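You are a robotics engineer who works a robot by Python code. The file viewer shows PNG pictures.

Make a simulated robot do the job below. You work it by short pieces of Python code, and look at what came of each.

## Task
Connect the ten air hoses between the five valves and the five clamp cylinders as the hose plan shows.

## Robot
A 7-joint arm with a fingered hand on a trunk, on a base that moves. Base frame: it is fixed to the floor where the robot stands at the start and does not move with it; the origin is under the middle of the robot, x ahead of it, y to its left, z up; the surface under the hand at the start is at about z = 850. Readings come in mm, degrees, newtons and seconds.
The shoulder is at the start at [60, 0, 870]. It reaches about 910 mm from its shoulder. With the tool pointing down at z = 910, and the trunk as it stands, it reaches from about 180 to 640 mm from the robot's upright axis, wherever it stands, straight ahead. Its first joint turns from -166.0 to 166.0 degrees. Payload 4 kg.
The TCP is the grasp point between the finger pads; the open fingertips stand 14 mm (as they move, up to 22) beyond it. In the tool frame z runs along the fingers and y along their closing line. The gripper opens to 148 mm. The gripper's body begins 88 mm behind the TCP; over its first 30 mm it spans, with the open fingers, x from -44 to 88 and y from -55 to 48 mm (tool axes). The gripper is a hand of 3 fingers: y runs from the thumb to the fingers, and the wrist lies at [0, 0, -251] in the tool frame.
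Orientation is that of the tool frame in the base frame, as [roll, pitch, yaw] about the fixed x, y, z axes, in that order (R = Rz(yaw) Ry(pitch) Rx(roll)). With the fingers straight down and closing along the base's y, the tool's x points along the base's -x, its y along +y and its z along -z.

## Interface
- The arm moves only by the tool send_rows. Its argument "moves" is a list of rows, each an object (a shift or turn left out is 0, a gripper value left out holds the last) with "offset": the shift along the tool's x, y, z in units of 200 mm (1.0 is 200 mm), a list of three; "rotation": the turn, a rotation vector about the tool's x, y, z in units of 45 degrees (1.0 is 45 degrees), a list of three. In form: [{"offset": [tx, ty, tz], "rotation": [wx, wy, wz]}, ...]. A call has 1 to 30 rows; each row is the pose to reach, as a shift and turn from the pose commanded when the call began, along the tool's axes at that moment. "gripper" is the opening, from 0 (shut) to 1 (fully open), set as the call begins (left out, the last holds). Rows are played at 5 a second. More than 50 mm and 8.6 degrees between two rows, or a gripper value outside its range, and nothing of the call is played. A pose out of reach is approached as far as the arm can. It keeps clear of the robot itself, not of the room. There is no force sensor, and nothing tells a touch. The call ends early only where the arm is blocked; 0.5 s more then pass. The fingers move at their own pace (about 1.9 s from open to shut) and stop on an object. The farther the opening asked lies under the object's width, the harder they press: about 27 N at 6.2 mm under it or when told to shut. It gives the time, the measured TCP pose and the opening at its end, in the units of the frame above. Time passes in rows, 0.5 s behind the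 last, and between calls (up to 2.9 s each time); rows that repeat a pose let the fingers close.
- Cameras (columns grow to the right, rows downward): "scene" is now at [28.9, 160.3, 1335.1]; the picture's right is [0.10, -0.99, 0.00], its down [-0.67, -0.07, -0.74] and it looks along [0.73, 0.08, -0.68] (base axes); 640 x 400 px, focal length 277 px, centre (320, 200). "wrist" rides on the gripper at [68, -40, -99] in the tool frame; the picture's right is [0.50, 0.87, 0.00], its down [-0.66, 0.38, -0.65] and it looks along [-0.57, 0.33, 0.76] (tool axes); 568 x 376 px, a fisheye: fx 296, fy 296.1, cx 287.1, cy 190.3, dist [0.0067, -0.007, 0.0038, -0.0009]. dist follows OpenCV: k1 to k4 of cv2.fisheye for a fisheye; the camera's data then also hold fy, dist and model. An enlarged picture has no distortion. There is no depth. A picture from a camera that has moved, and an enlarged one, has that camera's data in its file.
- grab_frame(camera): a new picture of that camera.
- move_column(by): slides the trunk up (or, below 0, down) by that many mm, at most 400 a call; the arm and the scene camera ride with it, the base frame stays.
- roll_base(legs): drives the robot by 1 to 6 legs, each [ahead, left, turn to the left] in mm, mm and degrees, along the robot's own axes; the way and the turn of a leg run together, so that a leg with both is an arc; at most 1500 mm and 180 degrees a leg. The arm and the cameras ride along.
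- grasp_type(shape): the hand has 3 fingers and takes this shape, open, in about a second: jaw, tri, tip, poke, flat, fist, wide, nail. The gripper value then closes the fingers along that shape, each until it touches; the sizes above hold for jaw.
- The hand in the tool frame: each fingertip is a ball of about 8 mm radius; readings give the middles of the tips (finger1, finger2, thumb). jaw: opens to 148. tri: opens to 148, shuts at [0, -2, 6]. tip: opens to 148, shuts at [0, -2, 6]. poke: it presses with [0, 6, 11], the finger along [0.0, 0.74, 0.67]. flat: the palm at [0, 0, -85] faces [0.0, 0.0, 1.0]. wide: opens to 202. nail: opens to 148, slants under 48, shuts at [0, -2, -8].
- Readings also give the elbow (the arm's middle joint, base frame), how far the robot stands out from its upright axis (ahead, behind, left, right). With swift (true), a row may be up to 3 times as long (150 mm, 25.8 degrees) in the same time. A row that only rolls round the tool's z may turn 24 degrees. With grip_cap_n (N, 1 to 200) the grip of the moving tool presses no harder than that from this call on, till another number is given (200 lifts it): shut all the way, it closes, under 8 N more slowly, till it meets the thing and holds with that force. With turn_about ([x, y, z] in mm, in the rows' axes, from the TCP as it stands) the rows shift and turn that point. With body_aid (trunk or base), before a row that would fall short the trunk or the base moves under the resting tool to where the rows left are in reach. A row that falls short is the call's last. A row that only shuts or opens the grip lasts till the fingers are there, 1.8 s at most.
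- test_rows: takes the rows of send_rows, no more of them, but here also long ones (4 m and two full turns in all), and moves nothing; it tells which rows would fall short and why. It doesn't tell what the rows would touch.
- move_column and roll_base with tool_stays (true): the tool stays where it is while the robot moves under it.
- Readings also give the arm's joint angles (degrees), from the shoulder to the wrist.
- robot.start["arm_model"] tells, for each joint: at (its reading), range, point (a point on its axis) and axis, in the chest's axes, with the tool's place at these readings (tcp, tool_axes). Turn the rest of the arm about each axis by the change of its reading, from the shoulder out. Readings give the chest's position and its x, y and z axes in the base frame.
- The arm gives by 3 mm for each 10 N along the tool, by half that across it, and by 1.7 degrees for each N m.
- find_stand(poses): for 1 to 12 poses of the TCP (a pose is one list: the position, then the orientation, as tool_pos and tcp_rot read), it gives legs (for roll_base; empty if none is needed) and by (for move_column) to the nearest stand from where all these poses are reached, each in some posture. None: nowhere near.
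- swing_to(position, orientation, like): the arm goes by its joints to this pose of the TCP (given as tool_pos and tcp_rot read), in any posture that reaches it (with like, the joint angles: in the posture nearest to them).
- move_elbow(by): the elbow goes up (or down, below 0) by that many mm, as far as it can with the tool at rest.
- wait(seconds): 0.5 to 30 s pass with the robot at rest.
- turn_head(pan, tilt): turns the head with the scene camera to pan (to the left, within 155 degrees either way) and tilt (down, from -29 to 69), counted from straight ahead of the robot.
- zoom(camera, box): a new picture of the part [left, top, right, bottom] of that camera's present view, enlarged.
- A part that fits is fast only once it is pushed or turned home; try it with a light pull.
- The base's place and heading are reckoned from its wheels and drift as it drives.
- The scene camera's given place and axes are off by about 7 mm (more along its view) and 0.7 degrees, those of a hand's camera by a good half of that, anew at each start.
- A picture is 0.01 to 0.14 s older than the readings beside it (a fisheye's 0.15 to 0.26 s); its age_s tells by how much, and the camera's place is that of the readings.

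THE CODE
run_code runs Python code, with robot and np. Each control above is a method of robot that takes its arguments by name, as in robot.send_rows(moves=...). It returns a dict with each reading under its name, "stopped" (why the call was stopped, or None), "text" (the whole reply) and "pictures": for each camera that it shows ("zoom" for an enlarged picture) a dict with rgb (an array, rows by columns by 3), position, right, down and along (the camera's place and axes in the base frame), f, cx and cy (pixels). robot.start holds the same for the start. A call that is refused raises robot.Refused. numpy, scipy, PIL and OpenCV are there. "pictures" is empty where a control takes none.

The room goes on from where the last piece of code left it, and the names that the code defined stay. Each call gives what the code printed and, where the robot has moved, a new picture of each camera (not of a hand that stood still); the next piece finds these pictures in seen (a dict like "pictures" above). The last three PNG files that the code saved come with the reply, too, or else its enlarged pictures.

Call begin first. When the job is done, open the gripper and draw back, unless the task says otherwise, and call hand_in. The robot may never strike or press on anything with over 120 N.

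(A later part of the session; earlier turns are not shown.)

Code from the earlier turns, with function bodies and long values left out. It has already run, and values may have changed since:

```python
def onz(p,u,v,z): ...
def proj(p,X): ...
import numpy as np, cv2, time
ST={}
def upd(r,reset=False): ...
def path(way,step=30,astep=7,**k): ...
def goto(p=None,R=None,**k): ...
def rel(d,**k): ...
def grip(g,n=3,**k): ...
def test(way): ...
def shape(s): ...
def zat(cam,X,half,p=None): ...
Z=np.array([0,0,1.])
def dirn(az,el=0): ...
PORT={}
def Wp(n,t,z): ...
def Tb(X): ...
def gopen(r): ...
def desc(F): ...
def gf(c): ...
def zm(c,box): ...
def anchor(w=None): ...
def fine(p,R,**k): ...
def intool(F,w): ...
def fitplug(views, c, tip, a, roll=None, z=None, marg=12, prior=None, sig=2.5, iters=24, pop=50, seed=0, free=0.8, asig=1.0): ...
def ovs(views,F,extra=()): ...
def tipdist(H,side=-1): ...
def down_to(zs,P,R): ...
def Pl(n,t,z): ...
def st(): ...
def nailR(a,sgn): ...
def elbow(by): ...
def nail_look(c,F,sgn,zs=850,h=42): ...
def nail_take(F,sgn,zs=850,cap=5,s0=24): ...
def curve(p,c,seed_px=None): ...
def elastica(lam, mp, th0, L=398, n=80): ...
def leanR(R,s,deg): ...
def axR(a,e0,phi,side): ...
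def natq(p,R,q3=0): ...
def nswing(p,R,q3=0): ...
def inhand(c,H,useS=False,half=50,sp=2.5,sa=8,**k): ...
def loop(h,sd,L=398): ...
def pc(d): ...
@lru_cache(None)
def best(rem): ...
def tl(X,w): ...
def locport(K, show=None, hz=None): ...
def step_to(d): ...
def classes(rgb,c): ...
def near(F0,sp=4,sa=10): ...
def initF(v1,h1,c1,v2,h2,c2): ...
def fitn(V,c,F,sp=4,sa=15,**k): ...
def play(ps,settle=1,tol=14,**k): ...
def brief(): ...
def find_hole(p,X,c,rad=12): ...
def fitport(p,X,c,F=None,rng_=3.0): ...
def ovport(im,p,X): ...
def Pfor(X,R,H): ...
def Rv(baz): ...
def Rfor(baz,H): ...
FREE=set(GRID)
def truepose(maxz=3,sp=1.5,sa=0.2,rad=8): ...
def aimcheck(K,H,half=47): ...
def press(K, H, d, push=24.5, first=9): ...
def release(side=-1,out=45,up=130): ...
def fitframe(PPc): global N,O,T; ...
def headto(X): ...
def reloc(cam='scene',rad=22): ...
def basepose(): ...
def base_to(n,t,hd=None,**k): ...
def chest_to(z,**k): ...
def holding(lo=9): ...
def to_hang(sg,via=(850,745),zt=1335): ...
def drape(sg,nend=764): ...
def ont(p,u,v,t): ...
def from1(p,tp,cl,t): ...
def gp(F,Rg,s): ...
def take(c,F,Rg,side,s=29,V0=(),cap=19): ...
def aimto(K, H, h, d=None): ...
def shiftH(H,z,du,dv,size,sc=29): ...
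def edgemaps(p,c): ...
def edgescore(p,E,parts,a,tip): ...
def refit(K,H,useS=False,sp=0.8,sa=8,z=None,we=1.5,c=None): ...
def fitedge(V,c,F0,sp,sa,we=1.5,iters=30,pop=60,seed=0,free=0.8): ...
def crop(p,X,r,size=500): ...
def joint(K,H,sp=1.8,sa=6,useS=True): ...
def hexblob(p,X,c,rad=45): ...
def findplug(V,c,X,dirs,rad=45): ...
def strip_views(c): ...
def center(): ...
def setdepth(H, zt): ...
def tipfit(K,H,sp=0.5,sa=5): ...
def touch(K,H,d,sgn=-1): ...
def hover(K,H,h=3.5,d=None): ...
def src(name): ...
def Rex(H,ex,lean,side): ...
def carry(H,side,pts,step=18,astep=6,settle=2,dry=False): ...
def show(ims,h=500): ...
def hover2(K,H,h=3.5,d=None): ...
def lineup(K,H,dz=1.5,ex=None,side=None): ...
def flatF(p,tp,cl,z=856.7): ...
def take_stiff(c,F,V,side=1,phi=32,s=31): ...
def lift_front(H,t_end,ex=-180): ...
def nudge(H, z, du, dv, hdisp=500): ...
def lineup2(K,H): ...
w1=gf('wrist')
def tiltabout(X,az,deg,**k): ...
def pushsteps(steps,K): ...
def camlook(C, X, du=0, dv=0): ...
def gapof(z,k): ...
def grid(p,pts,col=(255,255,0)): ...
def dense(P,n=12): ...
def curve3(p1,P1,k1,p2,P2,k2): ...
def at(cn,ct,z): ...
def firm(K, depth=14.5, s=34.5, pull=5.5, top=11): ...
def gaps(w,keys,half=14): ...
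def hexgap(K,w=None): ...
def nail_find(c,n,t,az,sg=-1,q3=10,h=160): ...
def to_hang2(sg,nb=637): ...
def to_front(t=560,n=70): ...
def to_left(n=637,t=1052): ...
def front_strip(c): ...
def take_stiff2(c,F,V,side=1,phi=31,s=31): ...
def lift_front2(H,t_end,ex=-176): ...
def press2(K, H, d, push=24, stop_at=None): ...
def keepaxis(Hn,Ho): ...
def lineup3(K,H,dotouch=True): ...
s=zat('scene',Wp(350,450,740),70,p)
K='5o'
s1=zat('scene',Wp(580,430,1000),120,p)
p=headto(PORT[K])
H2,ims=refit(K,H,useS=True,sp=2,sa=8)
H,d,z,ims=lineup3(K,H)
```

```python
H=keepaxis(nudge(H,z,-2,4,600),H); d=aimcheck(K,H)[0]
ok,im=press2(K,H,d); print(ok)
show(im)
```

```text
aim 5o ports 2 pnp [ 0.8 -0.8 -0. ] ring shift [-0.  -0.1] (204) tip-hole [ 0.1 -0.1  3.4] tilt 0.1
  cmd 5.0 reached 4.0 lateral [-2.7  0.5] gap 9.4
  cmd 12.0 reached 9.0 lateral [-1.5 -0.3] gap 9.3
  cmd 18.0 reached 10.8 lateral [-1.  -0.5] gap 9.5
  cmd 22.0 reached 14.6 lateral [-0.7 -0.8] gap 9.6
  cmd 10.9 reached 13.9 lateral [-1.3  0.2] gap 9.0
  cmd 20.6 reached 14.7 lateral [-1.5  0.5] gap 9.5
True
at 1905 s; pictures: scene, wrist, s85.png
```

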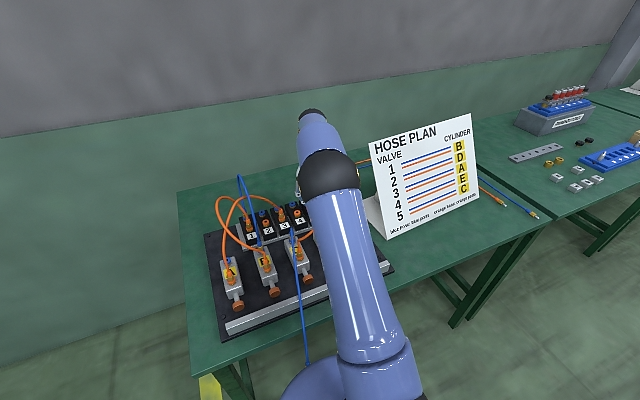

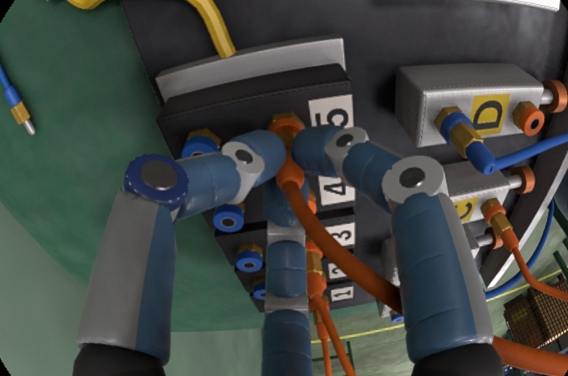

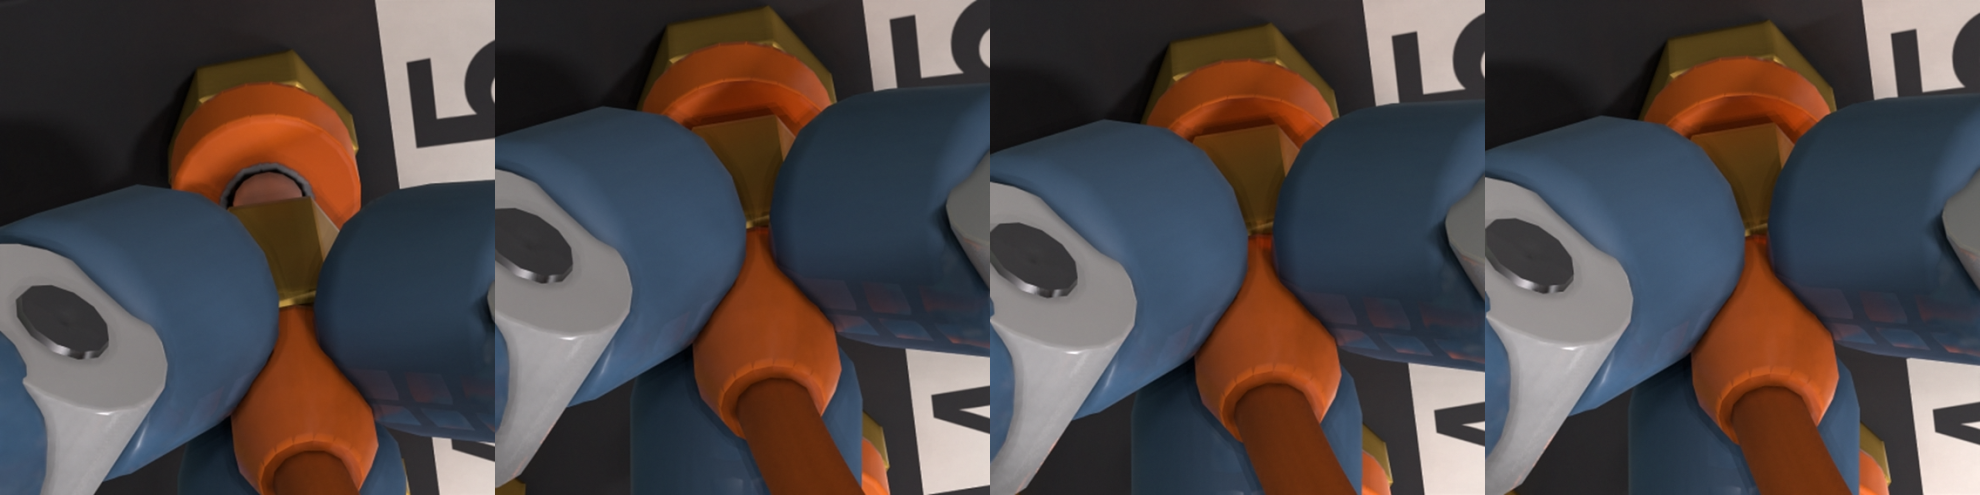

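```python
FREE.discard('5o')
R=ST['cR']; p0=ST['cp']; grip(gopen(21),5,grip_cap_n=8)
path([(p0+20*Z+6*dirn(-30),R),(p0+55*Z+32*dirn(-20),R),(p0+130*Z+35*dirn(-20),R)],step=9,settle=1); w1=gf('wrist')
chest_to(1130); anchor()
goto(Tb(ST['cp'])[0]*0+Wp(660,350,1230),R); 
nswing(Wp(380,330,1200),Rv(150),q3=0)
p=reloc(); s=zat('scene',Wp(600,470,960),110,p)
show([w1,s],600)
```

```text
STOPPED None want [ 737.5  358.5 1070.5] at [ 735.6  359.8 1040.9] ['out of reach, approached as far as the arm can: row 14 (row 14: the arm is stretched; short by 7.0 mm and 0.0 degrees)'] [  11.3   63.5  -17.    11.3   17.4  109.2 -154.3]
Traceback (most recent call last):
  File "code199", line 3, in <module>
    path([(p0+20*Z+6*dirn(-30),R),(p0+55*Z+32*dirn(-20),R),(p0+130*Z+35*dirn(-20),R)],step=9,settle=1); w1=gf('wrist')
    ~~~~^^^^^^^^^^^^^^^^^^^^^^^^^^^^^^^^^^^^^^^^^^^^^^^^^^^^^^^^^^^^^^^^^^^^^^^^^^^^^^^^^^^^^^^^^^^^^^
RuntimeError: stopped
at 1910 s; pictures: scene, wrist
```

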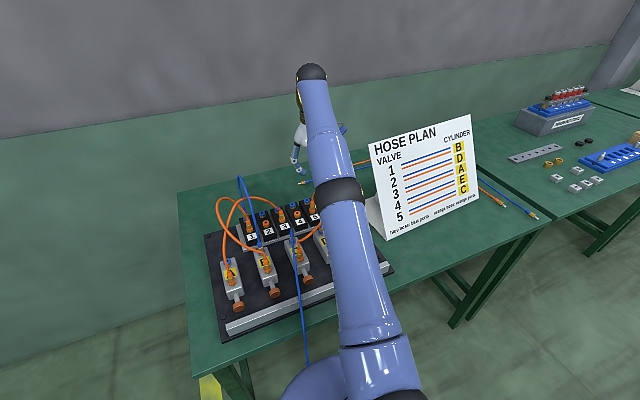

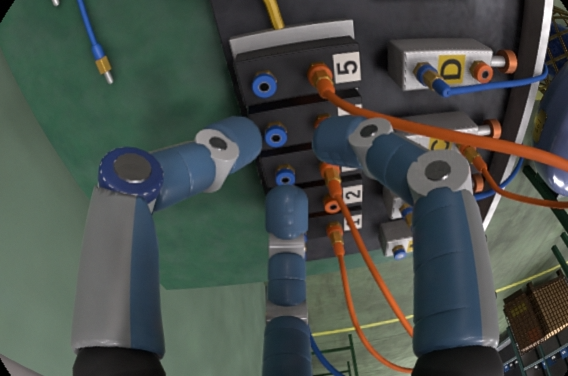

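```python
anchor(); chest_to(1140); anchor(); R=ST['cR']
path([(Wp(715,365,1150),R),(Wp(660,365,1200),R),(Wp(560,340,1220),Rv(220))],step=15)
nswing(Wp(380,330,1200),Rv(150),q3=0)
p=reloc(); s=zat('scene',Wp(600,470,960),110,p)
show([s],800)
```

```text
like [ 41.2 -13.2   5.8 113.3   1.3  79.8 -65.7] 0.0
t 1917.0 tcp [ 379.9  331.1 1199.8] err [0. 0. 0.] gap 25.4 q [ 38 -14   4 114   1  79 -65] base [ 83.9 485.7] hd 0.0 chest 1138 
frame from 7 shift [-0.4  0. ] turn 0.00 res 0.37
at 1918 s; pictures: scene, wrist, s86.png
```

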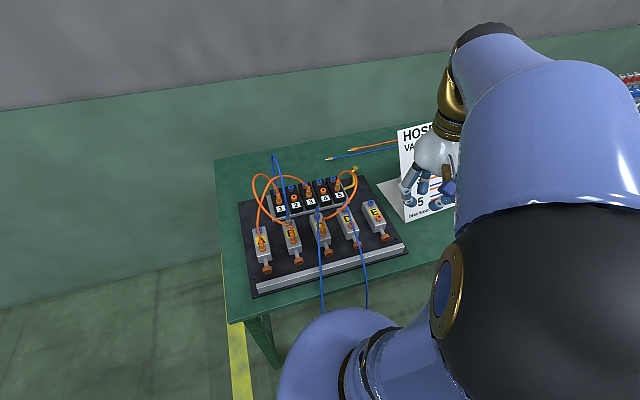

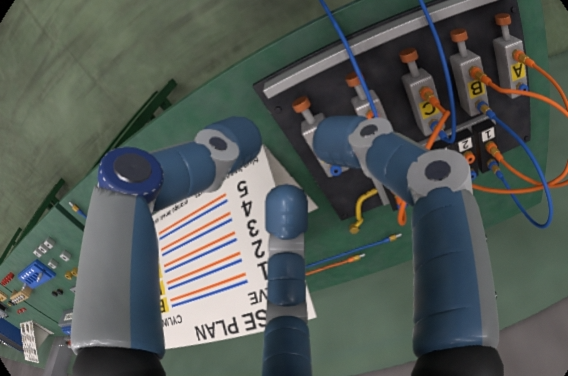

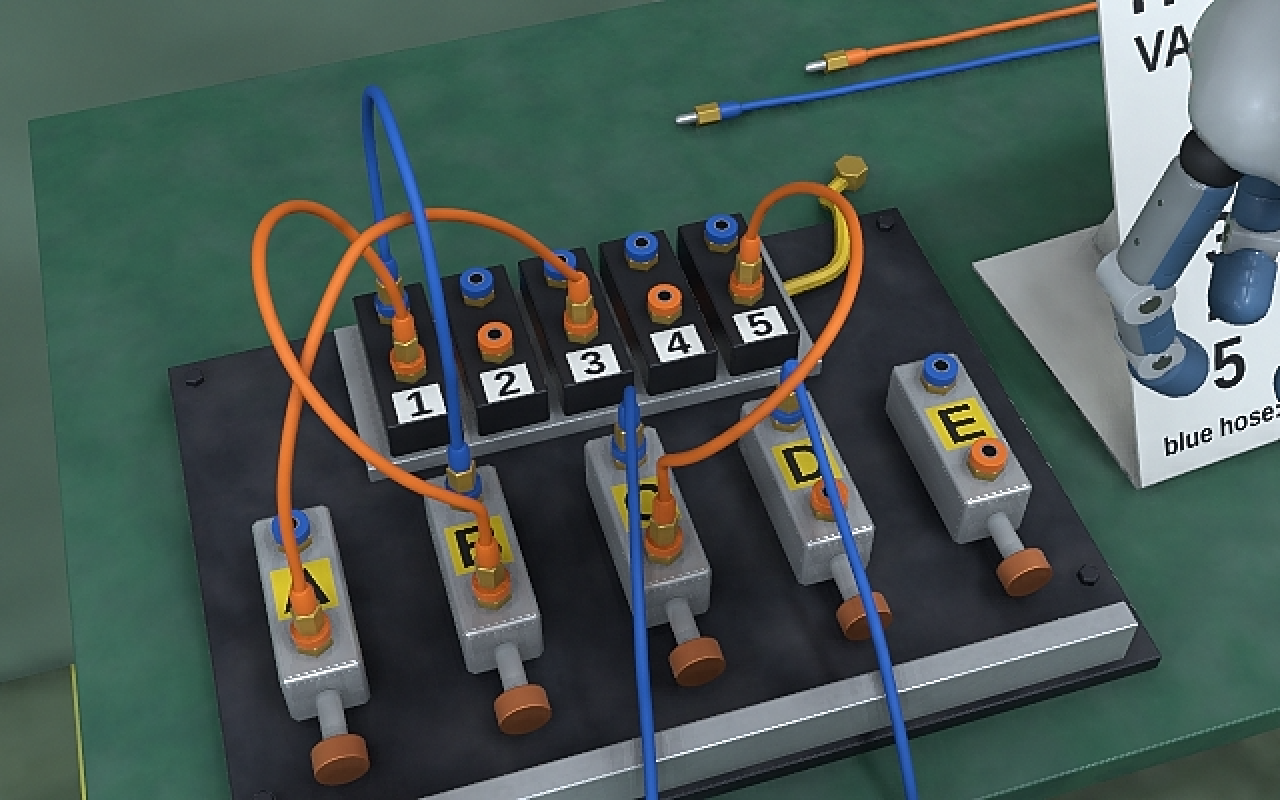

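```python
goto(Wp(400,430,1330),Rv(200)); chest_to(880)
base_to(55,485); base_to(55,-160,0)
nswing(Wp(470,-290,1080),Rv(270),q3=0); w=anchor()
p=headto(Wp(520,-280,850))
im=w['rgb'].copy(); im2=p['rgb'].copy()
for X in [Wp(493,-279,857),Wp(406,-325,857),Wp(578,-239,850),Wp(545,184,850),Wp(394,-380,850)]:
    cv2.circle(im,tuple(int(v) for v in proj(w,X)),3,(255,0,0),1); cv2.circle(im2,tuple(int(v) for v in proj(p,X)),3,(255,0,0),1)
show([im,im2],620)
```

```text
t 1925.0 tcp [ 369.6  427.8 1073.8] err [0. 0. 0.] gap 25.4 q [ 26 -14   9  91   2 103 -97] base [ 56.3 490. ] hd 0.2 chest 882 
t 1929.3 tcp [ 363.1 -246.  1074.4] err [0. 0. 0.] gap 25.4 q [ 26 -14   9  91   2 103 -97] base [  57.1 -184.3] hd -0.4 chest 881 
like [  18.3    5.8    2.5   69.4   -0.3  104.8 -166.4] 0.0
t 1931.0 tcp [ 469.5 -289.5 1080.4] err [0. 0. 0.] gap 25.4 q [  20    6    5   69    0  105 -166] base [  57. -184.] hd -0.4 chest 881
at 1932 s; pictures: scene, wrist, s87.png
```

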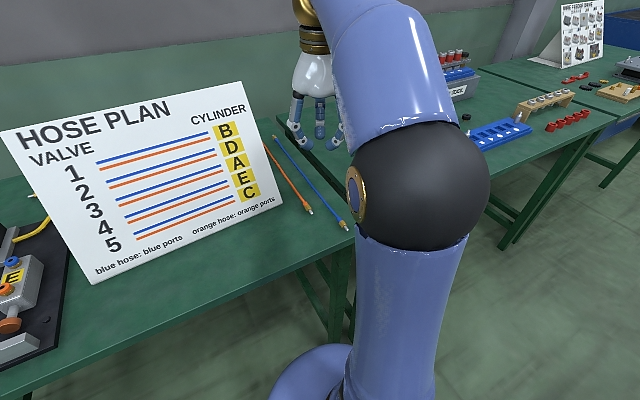

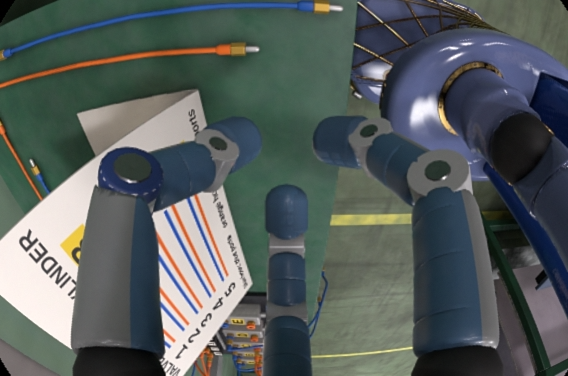

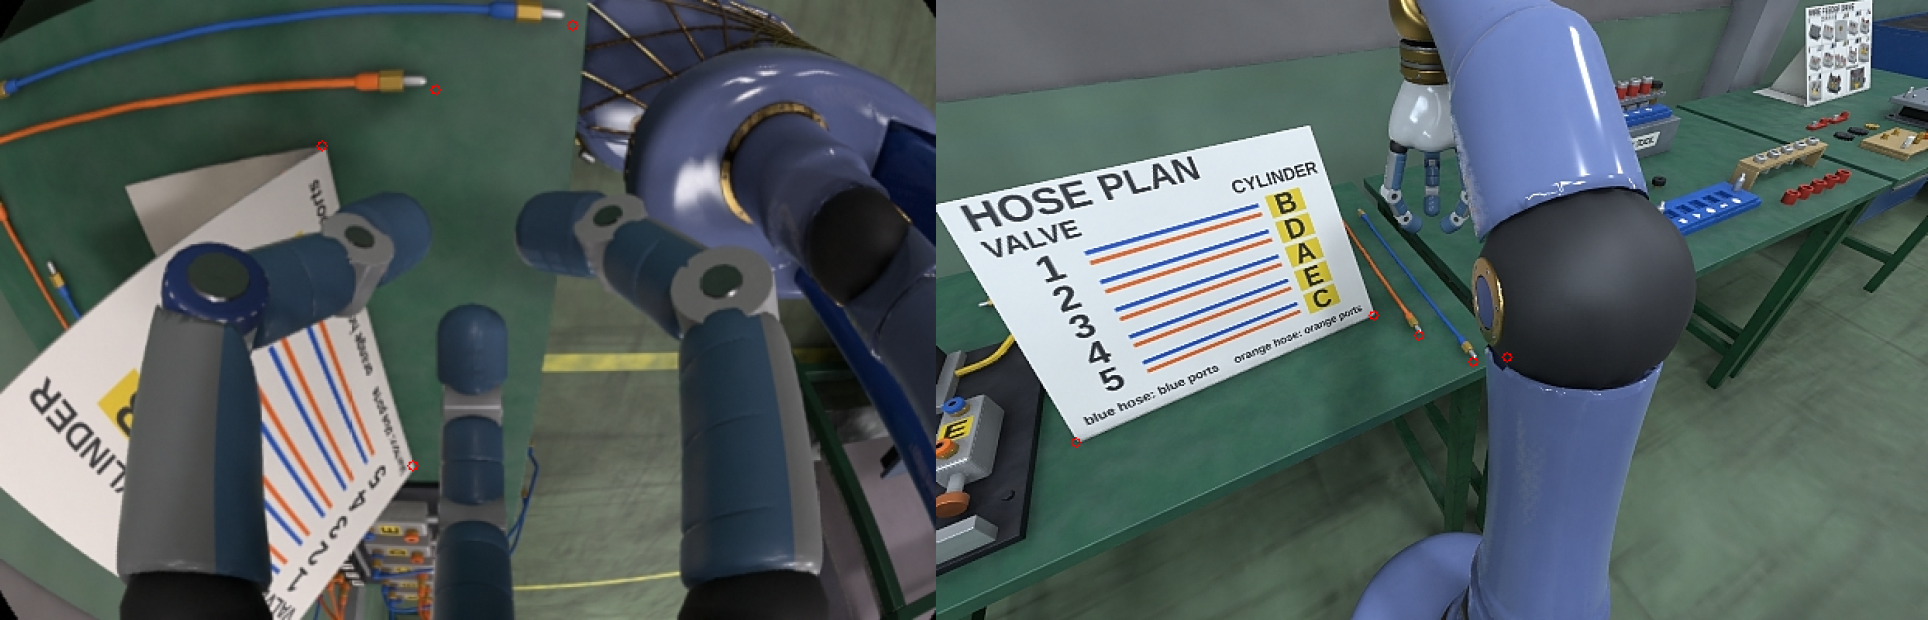

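```python
sg=-1
F=flatF(w,(259,49),(217,49))
shape('nail'); grip(gopen(22),grip_cap_n=5)
F=fitplug([zat('wrist',F['tip']+23*F['a'],40)],'o',F['tip'],F['a'],z=856.7,sig=4); print(desc(F))
F,im=nail_look('o',F,sg,h=50); brief()
show([im])
```

```text
flat [ 499.  -285.   856.7] [-2.8  0. ] len 46.0
tip [ 498.1 -284.8  856.7] hosedir az,el [-2.4  0. ] score 757
tip [ 498.4 -285.7  856.7] hosedir az,el [-1.9  0. ] score 422
t 1938.1 tcp [ 521.1 -309.9  907.1] err [-0.6  1.4 -0.6] gap 29.7 q [  20   12    4   93   -1   75 -164] base [  57. -184.] hd -0.4 chest 881
at 1938 s; pictures: scene, wrist, s88.png
```

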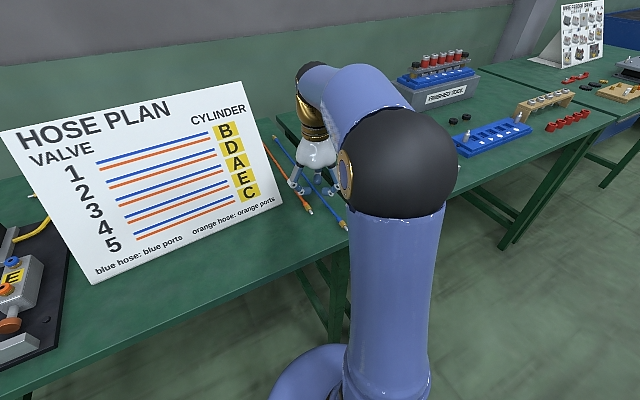

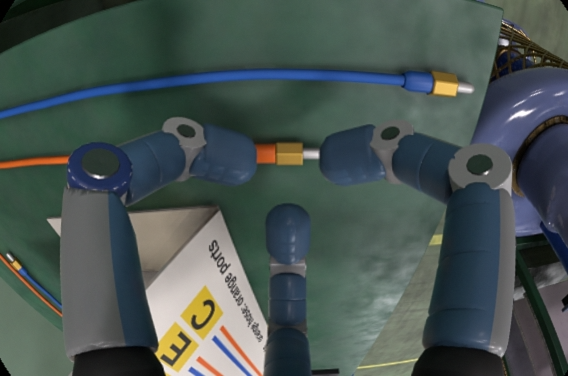

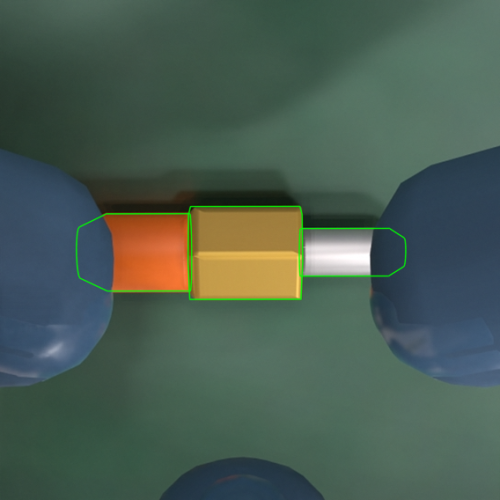

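```python
w=gf('wrist'); ne=np.mean([Tb(onz(w,*q,850))[0] for q in [(502,15),(478,112)]]); print('edge',ne)
ok,im=nail_take(F,sg); holding(); grip(0,3,grip_cap_n=9)
Rn=nailR(dirn(-3),sg)
path([(Wp(440,-275,872),Rn),(Wp(ne-70,-262,868),Rn),(Wp(ne-71,-262,855),Rn)],step=10,settle=2); holding()
grip(gopen(23),7); upd(robot.wait(seconds=1.0)); rel([0,0,60],step=12); w=anchor()
shape('jaw'); grip(gopen(30),grip_cap_n=8)
p=headto(Wp(340,-262,810)); 
show([w,zat('scene',Wp(340,-262,810),50,p)],600)
```

```text
edge 396.92018028032396
gap 29.7 r [23.4 21.4 22.1] z [-8.  -8.7 -7.8] tcp [ 523.4 -291.2  849.5] err [1.2 0.3 1.5]
gap 15.8 r [13.8 14.3 14.9] z [-8.1 -8.9 -9.2] tcp [ 523.5 -291.4  872.8] err [1.2 0.1 0.8]
at 1960 s; pictures: scene, wrist, s89.png
```

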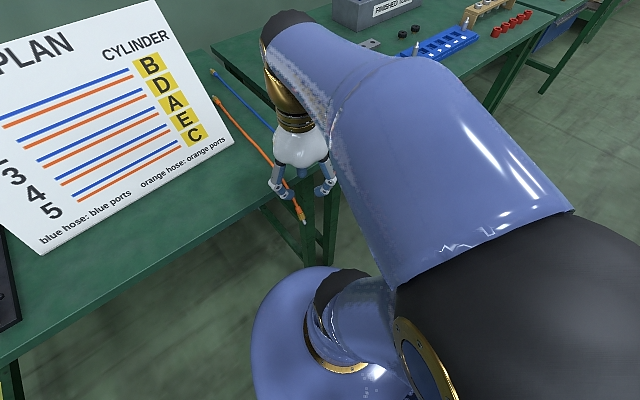

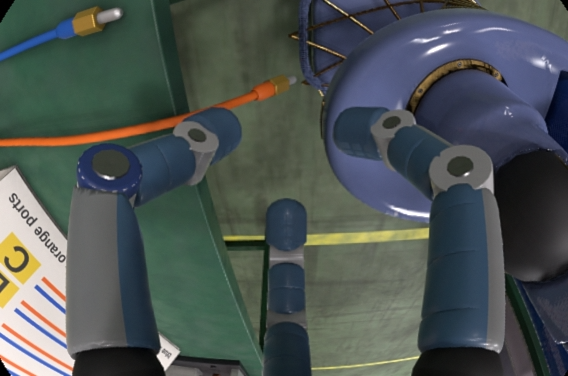

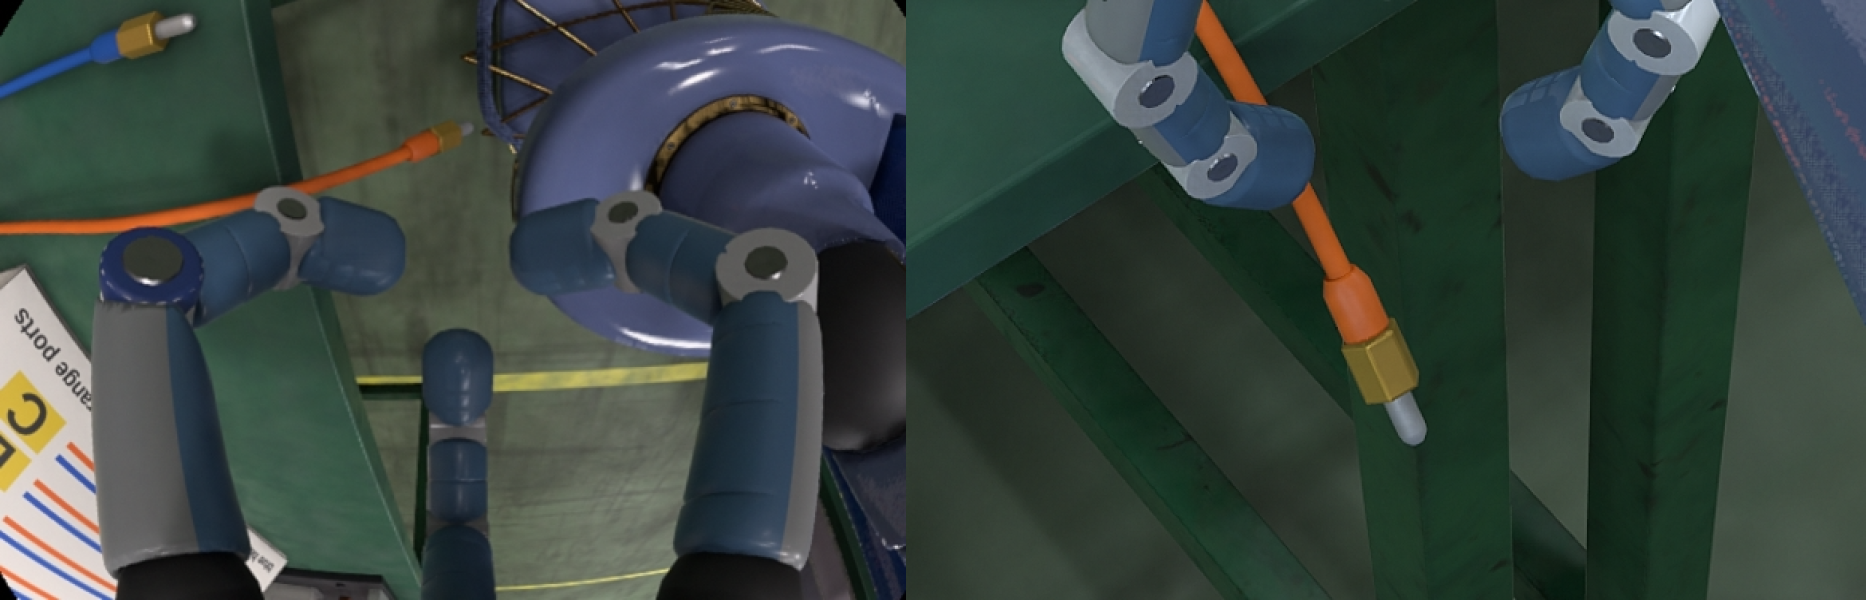

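```python
X=Wp(340,-262,808); V=[zat('wrist',X,65)]
Rg=axR(dirn(0,48),dirn(180)+Z,32,1)
goto(Wp(325,-255,920),Rv(190)); goto(Wp(322,-245,880),Rg,settle=2); w=anchor(); V.insert(0,zat('wrist',X,65,w)); brief()
F=findplug(V,'o',X,[dirn(0,45),dirn(0,70)])
i0=ovs(V,F)
H,ims=take_stiff2('o',F,V); show(i0+ims)
```

```text
t 1966.0 tcp [ 323.4 -245.8  879.5] err [-0.7  0.2 -0.5] gap 43.7 q [ 46 -17  27 128   4  77 -23] base [  57. -184.] hd -0.4 chest 882 
hex at [ 332.3 -255.3  795.9] [1.34, 1.34]
tip [ 321.7 -254.3  781. ] hosedir az,el [-4.4 51.9] score 873
tip [ 320.4 -253.7  779.4] hosedir az,el [-3.8 51.7] score 1273
gap 23.1 r [20.4 21.  20.2] z [6.6 5.9 5.9] tcp [ 340.1 -256.3  811.5] err [-1.1 -1.   1.9]
gap 7.2 r [11.6 11.7  7. ] z [5.2 5.5 4.3] tcp [ 340.1 -256.4  811.4] err [-1.2 -1.1  1.8]
tip [ 328.9 -252.9  776.9] hosedir az,el [-10.2  65.2] score 141 | in tool [ 2.  -6.9 35.7] [-0.03, 0.296, -0.955] phi 17.3
s [32.7 33.1 30. ] up [-3.1 -3.3  9.5] lat [  9.1 -11.   -1.4] d [ 9.6 11.5  9.6]
t 1975.2 tcp [ 339.4 -256.7  811.7] err [-1.9 -1.5  2.1] gap 7.2 q [ 46  -9  26 134   4  62 -21] base [  57. -184.] hd -0.4 chest 882
at 1975 s; pictures: scene, wrist, s90.png
```

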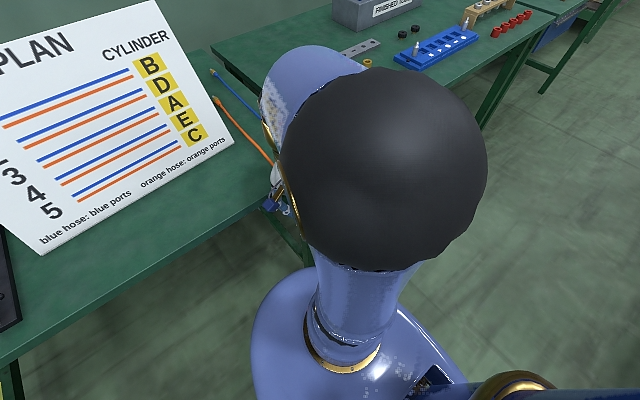

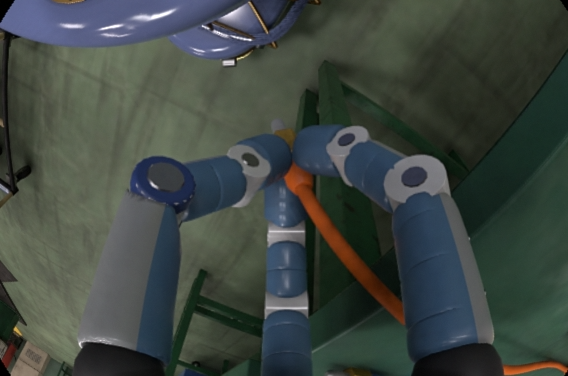

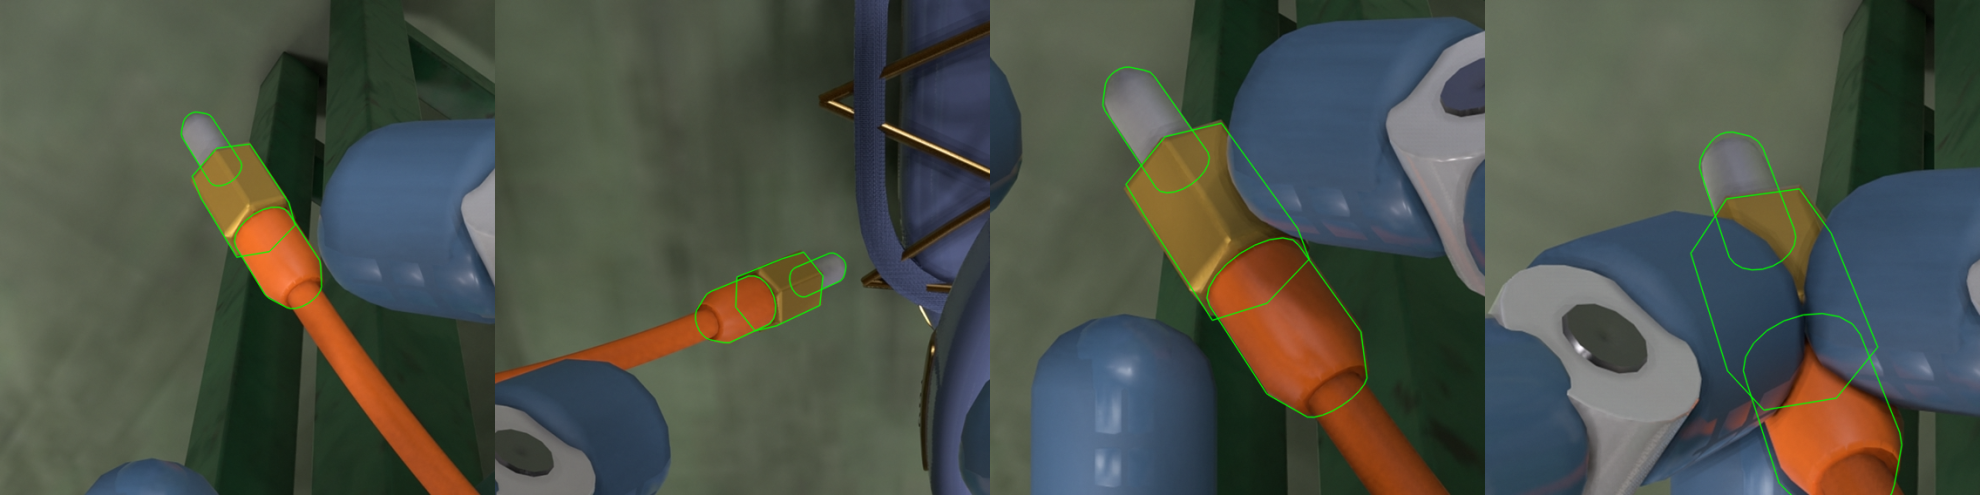

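```python
carry(H,1,[(332,-254,860,0,25),(400,-265,1010,0,20)],step=13) if ST['r']['finger_gap']>7.5 else None
lib=r'''
def carry(H,side,pts,step=14,astep=5,settle=2,dry=False):
    way=[]
    for (n,t,z,ex,lean) in pts:
        R=Rex(H,ex,lean,side); way.append((Pfor(Wp(n,t,z),R,H),R))
    if dry: print(test(way)); return
    path(way,step=step,astep=astep,settle=settle); holding(5); brief()
'''
open('lib24.py','a').write(lib); exec(lib)
carry(H,1,[(332,-254,860,0,25),(410,-265,1010,0,20)],step=13)
chest_to(1050); holding(5); anchor()
carry(H,1,[(470,-262,1190,-30,15),(475,-200,1190,-90,15)],settle=4)
p=headto(Wp(470,-250,1050)); w=gf('wrist')
show([p,w],600)
```

```text
t 1979.7 tcp [ 419.3 -265.6 1046.2] err [0.8 0.3 0.8] gap 6.8 q [ 45  -5  29  87   0 100 -16] base [  57. -184.] hd -0.4 chest 882 
t 1987.9 tcp [ 474.2 -203.9 1226.7] err [0.1 1.6 0.7] gap 6.6 q [ 34   4  36  76  -5 102  90] base [  57.1 -184.1] hd -0.4 chest 1049
at 1989 s; pictures: scene, wrist, s91.png
```

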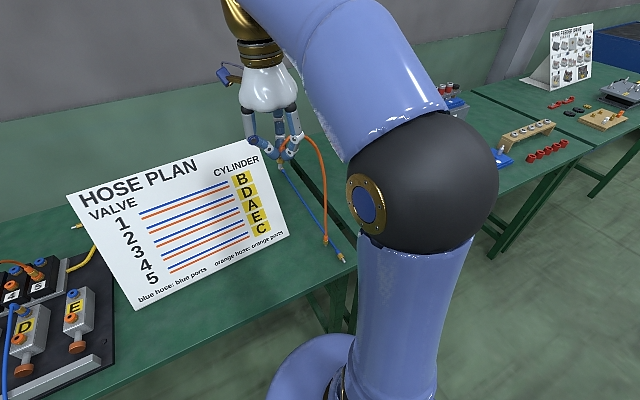

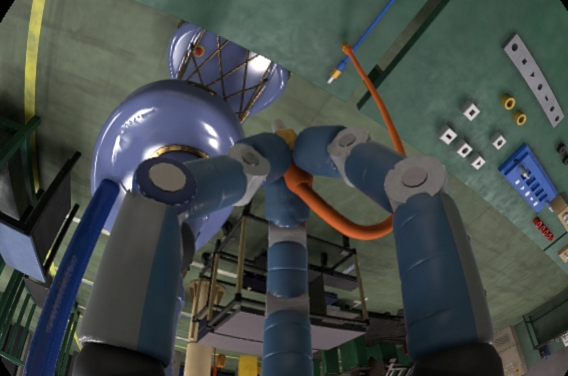

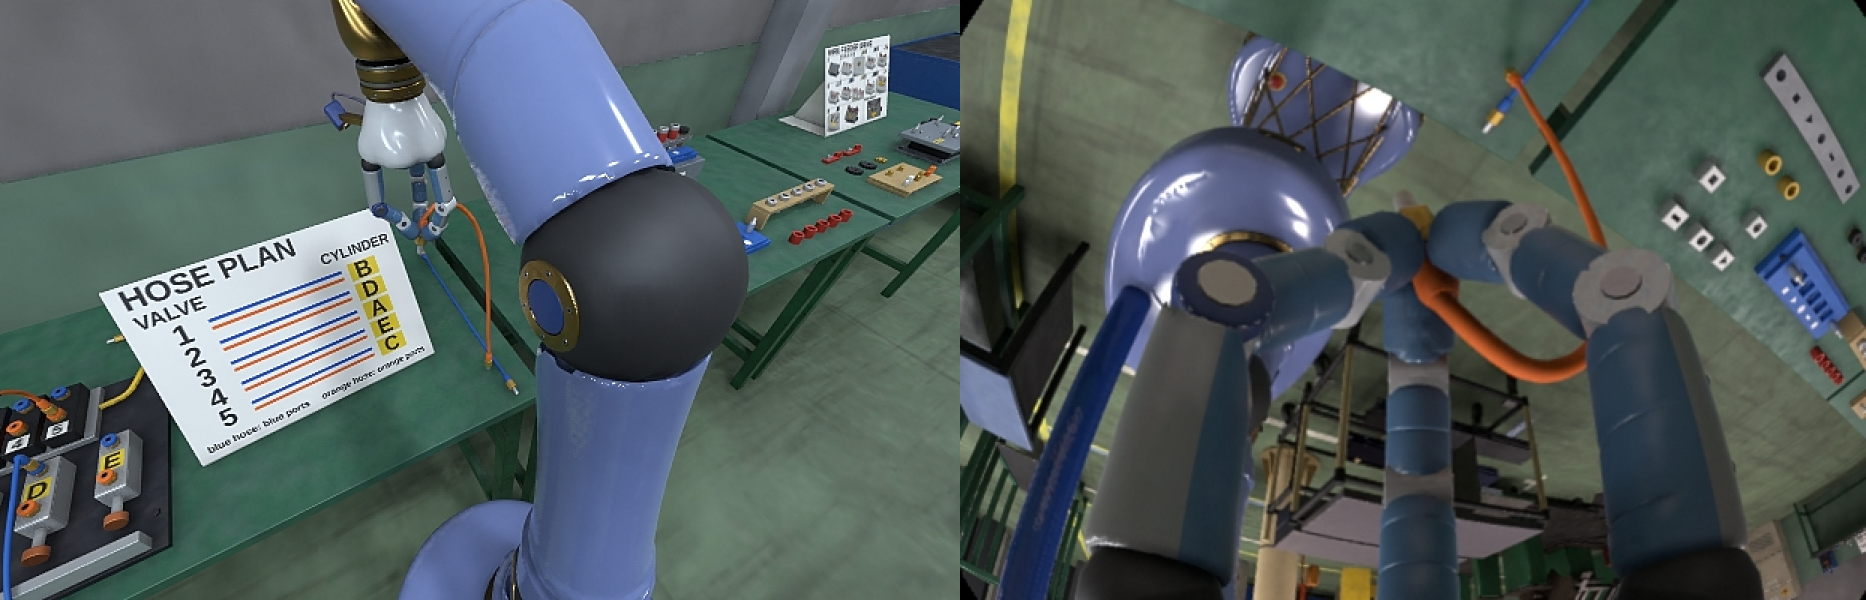

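```python
base_to(57,230); holding(5)
base_to(65,430,tool_stays=True); holding(5)
p=reloc(rad=25); p=reloc(); brief()
show([p,gf('wrist')],600)
```

```text
t 1992.7 tcp [ 474.   221.1 1227.9] err [0. 0. 0.] gap 6.6 q [ 34   4  36  76  -5 102  90] base [ 51.9 241.2] hd -0.2 chest 1049 
t 1997.4 tcp [ 473.1  223.9 1227.2] err [0. 0. 0.] gap 6.3 q [ 46  11  23  67  -8 103  64] base [ 67.4 432.8] hd -0.4 chest 1050 
frame from 7 shift [ 3.5 -6. ] turn -0.43 res 0.36
frame from 7 shift [-0.  -0.1] turn 0.02 res 0.42
t 1997.4 tcp [ 471.4  228.8 1227.2] err [0. 0. 0.] gap 6.3 q [ 46  11  23  67  -8 103  64] base [ 64.2 434.8] hd 0.0 chest 1050
at 2000 s; pictures: scene, wrist, s92.png
```

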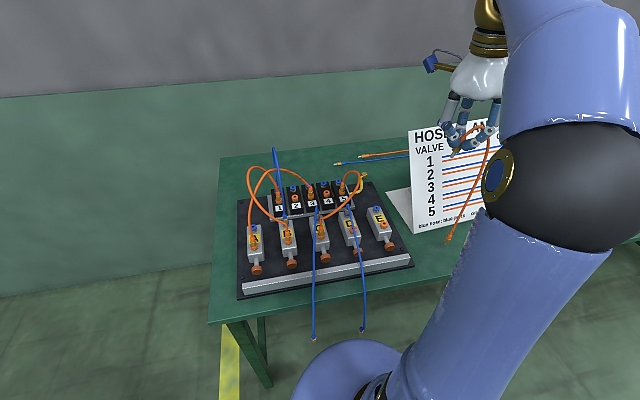

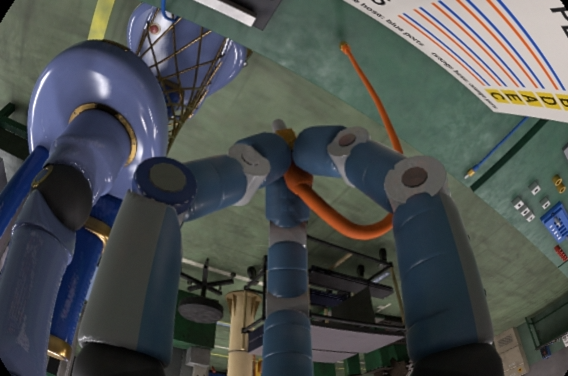

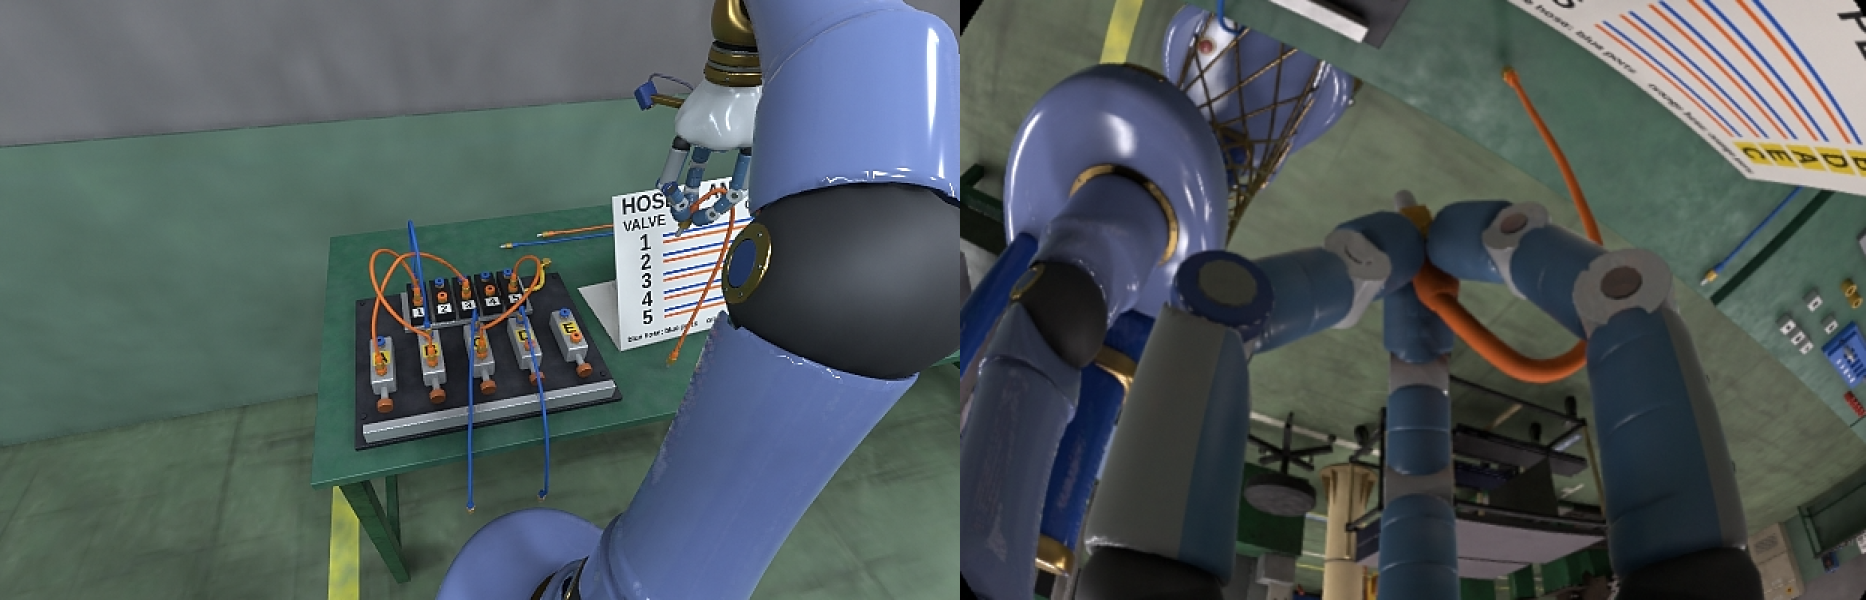

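```python
K='Eo'
carry(H,1,[(455,280,1185,-130,14),(440,310,1160,-163,12)],settle=3)
carry(H,1,[(440,312,1000,-163,6),(500,300,960,-163,3),(547.8,292.3,948,-163,0)],step=13)
p=headto(PORT[K])
H2,ims=refit(K,H,useS=True,sp=2,sa=6)
show([zat('scene',Wp(480,320,920),130)]+ims)
```

```text
t 2003.8 tcp [ 436.1  308.6 1196.1] err [-0.2 -1.2 -0.2] gap 6.3 q [ 39   1  19  85  -2 100 142] base [ 64.3 434.6] hd 0.0 chest 1050 
t 2009.4 tcp [550.2 294.4 985. ] err [-1.1  0.1  0.8] gap 6.3 q [ 28  32  21  82 -17  84 159] base [ 64.2 434.7] hd 0.0 chest 1050 
refit tip [ 0.2 -5.3 39. ] moved [-1.8  1.5  3.3] turn 2.7 phi 15.6 score 373
at 2011 s; pictures: scene, wrist, s93.png
```

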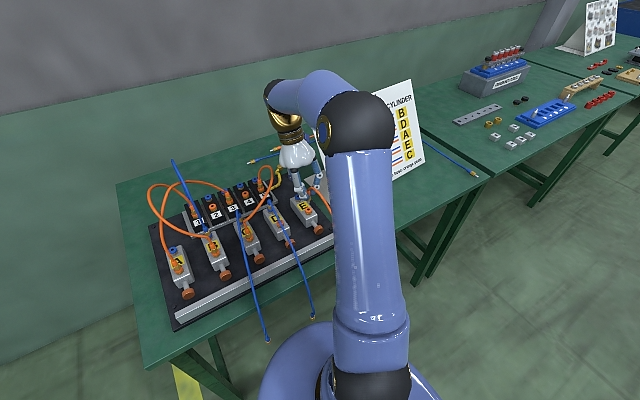

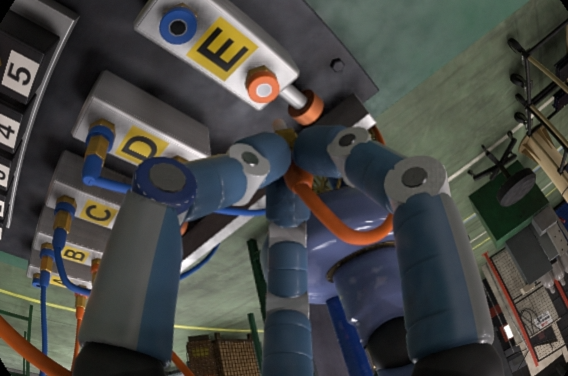

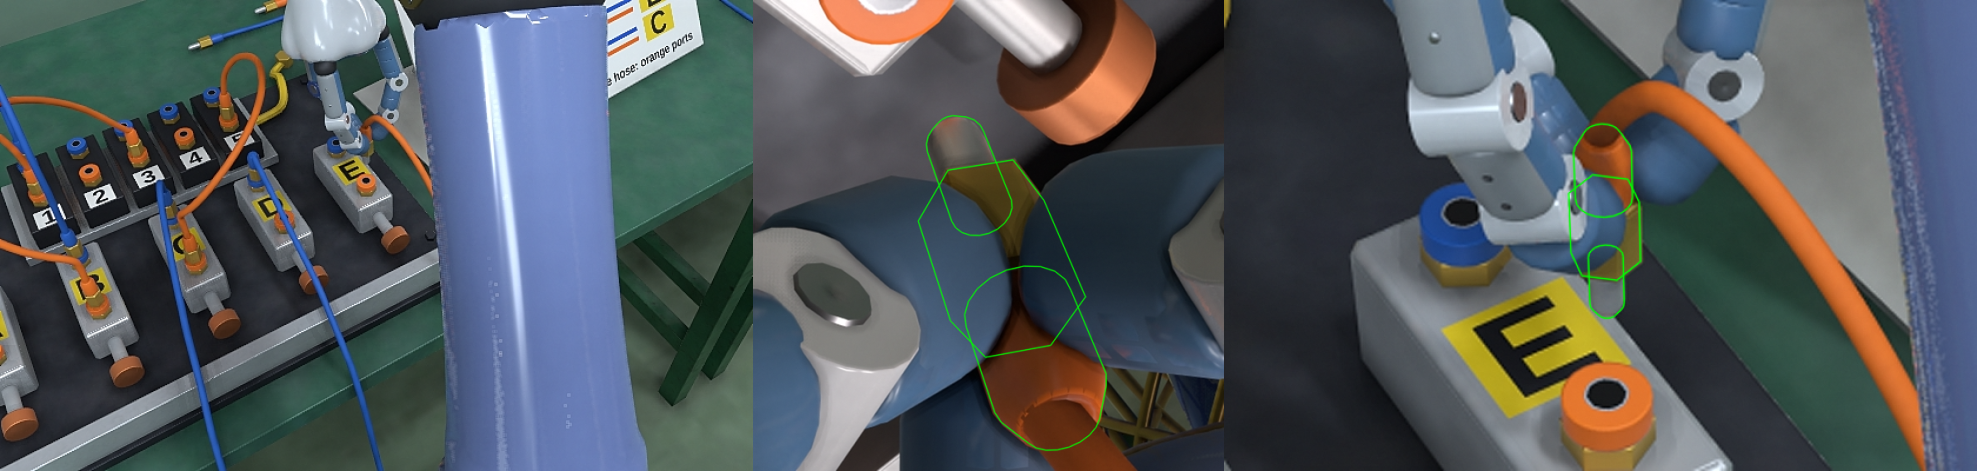

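```python
H=H2
carry(H,1,[(547.8,292.3,932,-163,0)],step=8)
H,d,z,ims=lineup3(K,H)
show(ims,600)
```

```text
t 2012.0 tcp [552.4 294.7 972.2] err [-0.3  0.4  1.2] gap 6.3 q [ 28  32  20  86 -18  79 160] base [ 64.3 434.6] hd 0.0 chest 1050 
aim Eo ports 2 pnp [ 0.3  0.2 -0.3] ring shift [-0.1 -0. ] (251) tip-hole [ 1.  -0.5 16.8] tilt 0.3
aim Eo ports 2 pnp [ 1.  -0.2 -0.7] ring shift [0. 0.] (225) tip-hole [-0.3 -0.8  8.2] tilt 0.2
touch at -2 give 2.9 ports 1 tip in tool [ 0.2 -5.3 39. ] -> [-0.4 -5.1 40.3]
aim Eo ports 2 pnp [ 0.9 -0.1 -2.6] ring shift [-0.   0.1] (207) tip-hole [3.8 4.2 3.2] tilt 0.2
aim Eo ports 2 pnp [1.7 0.5 0.3] ring shift [-0.2  0.2] (219) tip-hole [ 0.8 -0.2  5.2] tilt 0.2
at 2019 s; pictures: scene, wrist, s94.png
```

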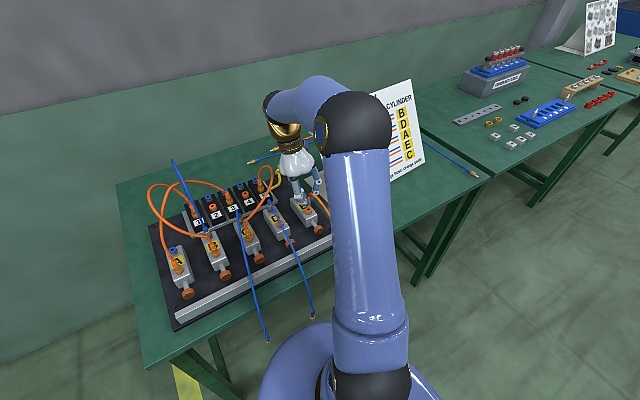

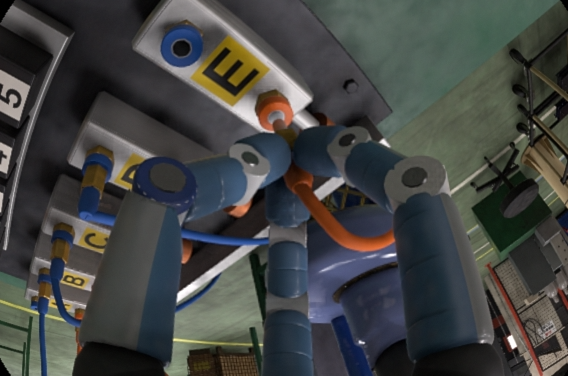

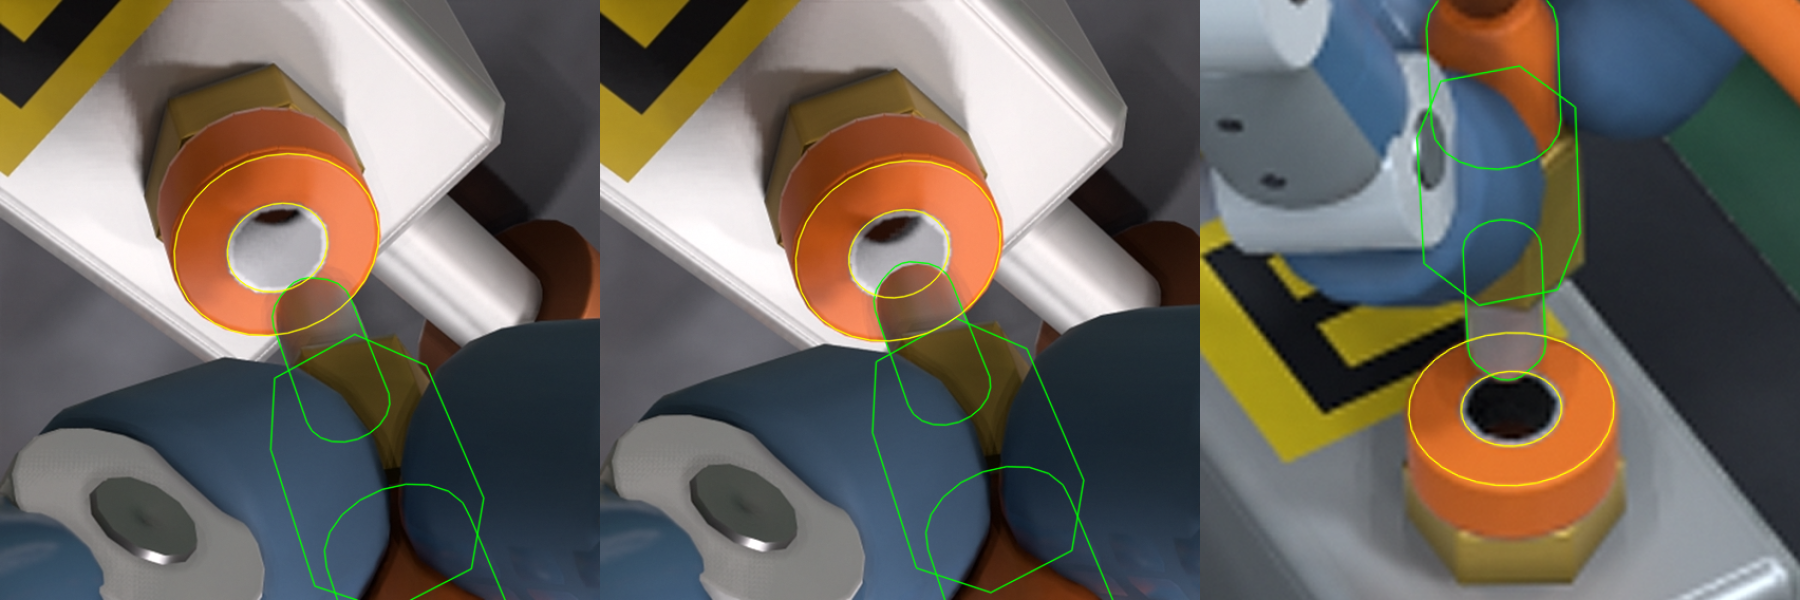

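```python
ok,im=press2(K,H,d); print(ok)
show(im+[zat('scene',PORT[K]+10*Z,18)])
```

```text
cmd 5.0 reached 3.6 lateral [0.5 0.9] gap 6.2
  cmd 12.0 reached 9.8 lateral [0.1 1.5] gap 6.5
  cmd 18.0 reached 14.6 lateral [ 0.4 -0. ] gap 6.5
  cmd 24.0 reached 17.1 lateral [0.4 1.2] gap 7.4
  cmd 13.4 reached 15.3 lateral [1.8 0.4] gap 5.8
  cmd 23.1 reached 16.7 lateral [1.1 1. ] gap 7.3
True
at 2030 s; pictures: scene, wrist, s95.png
```

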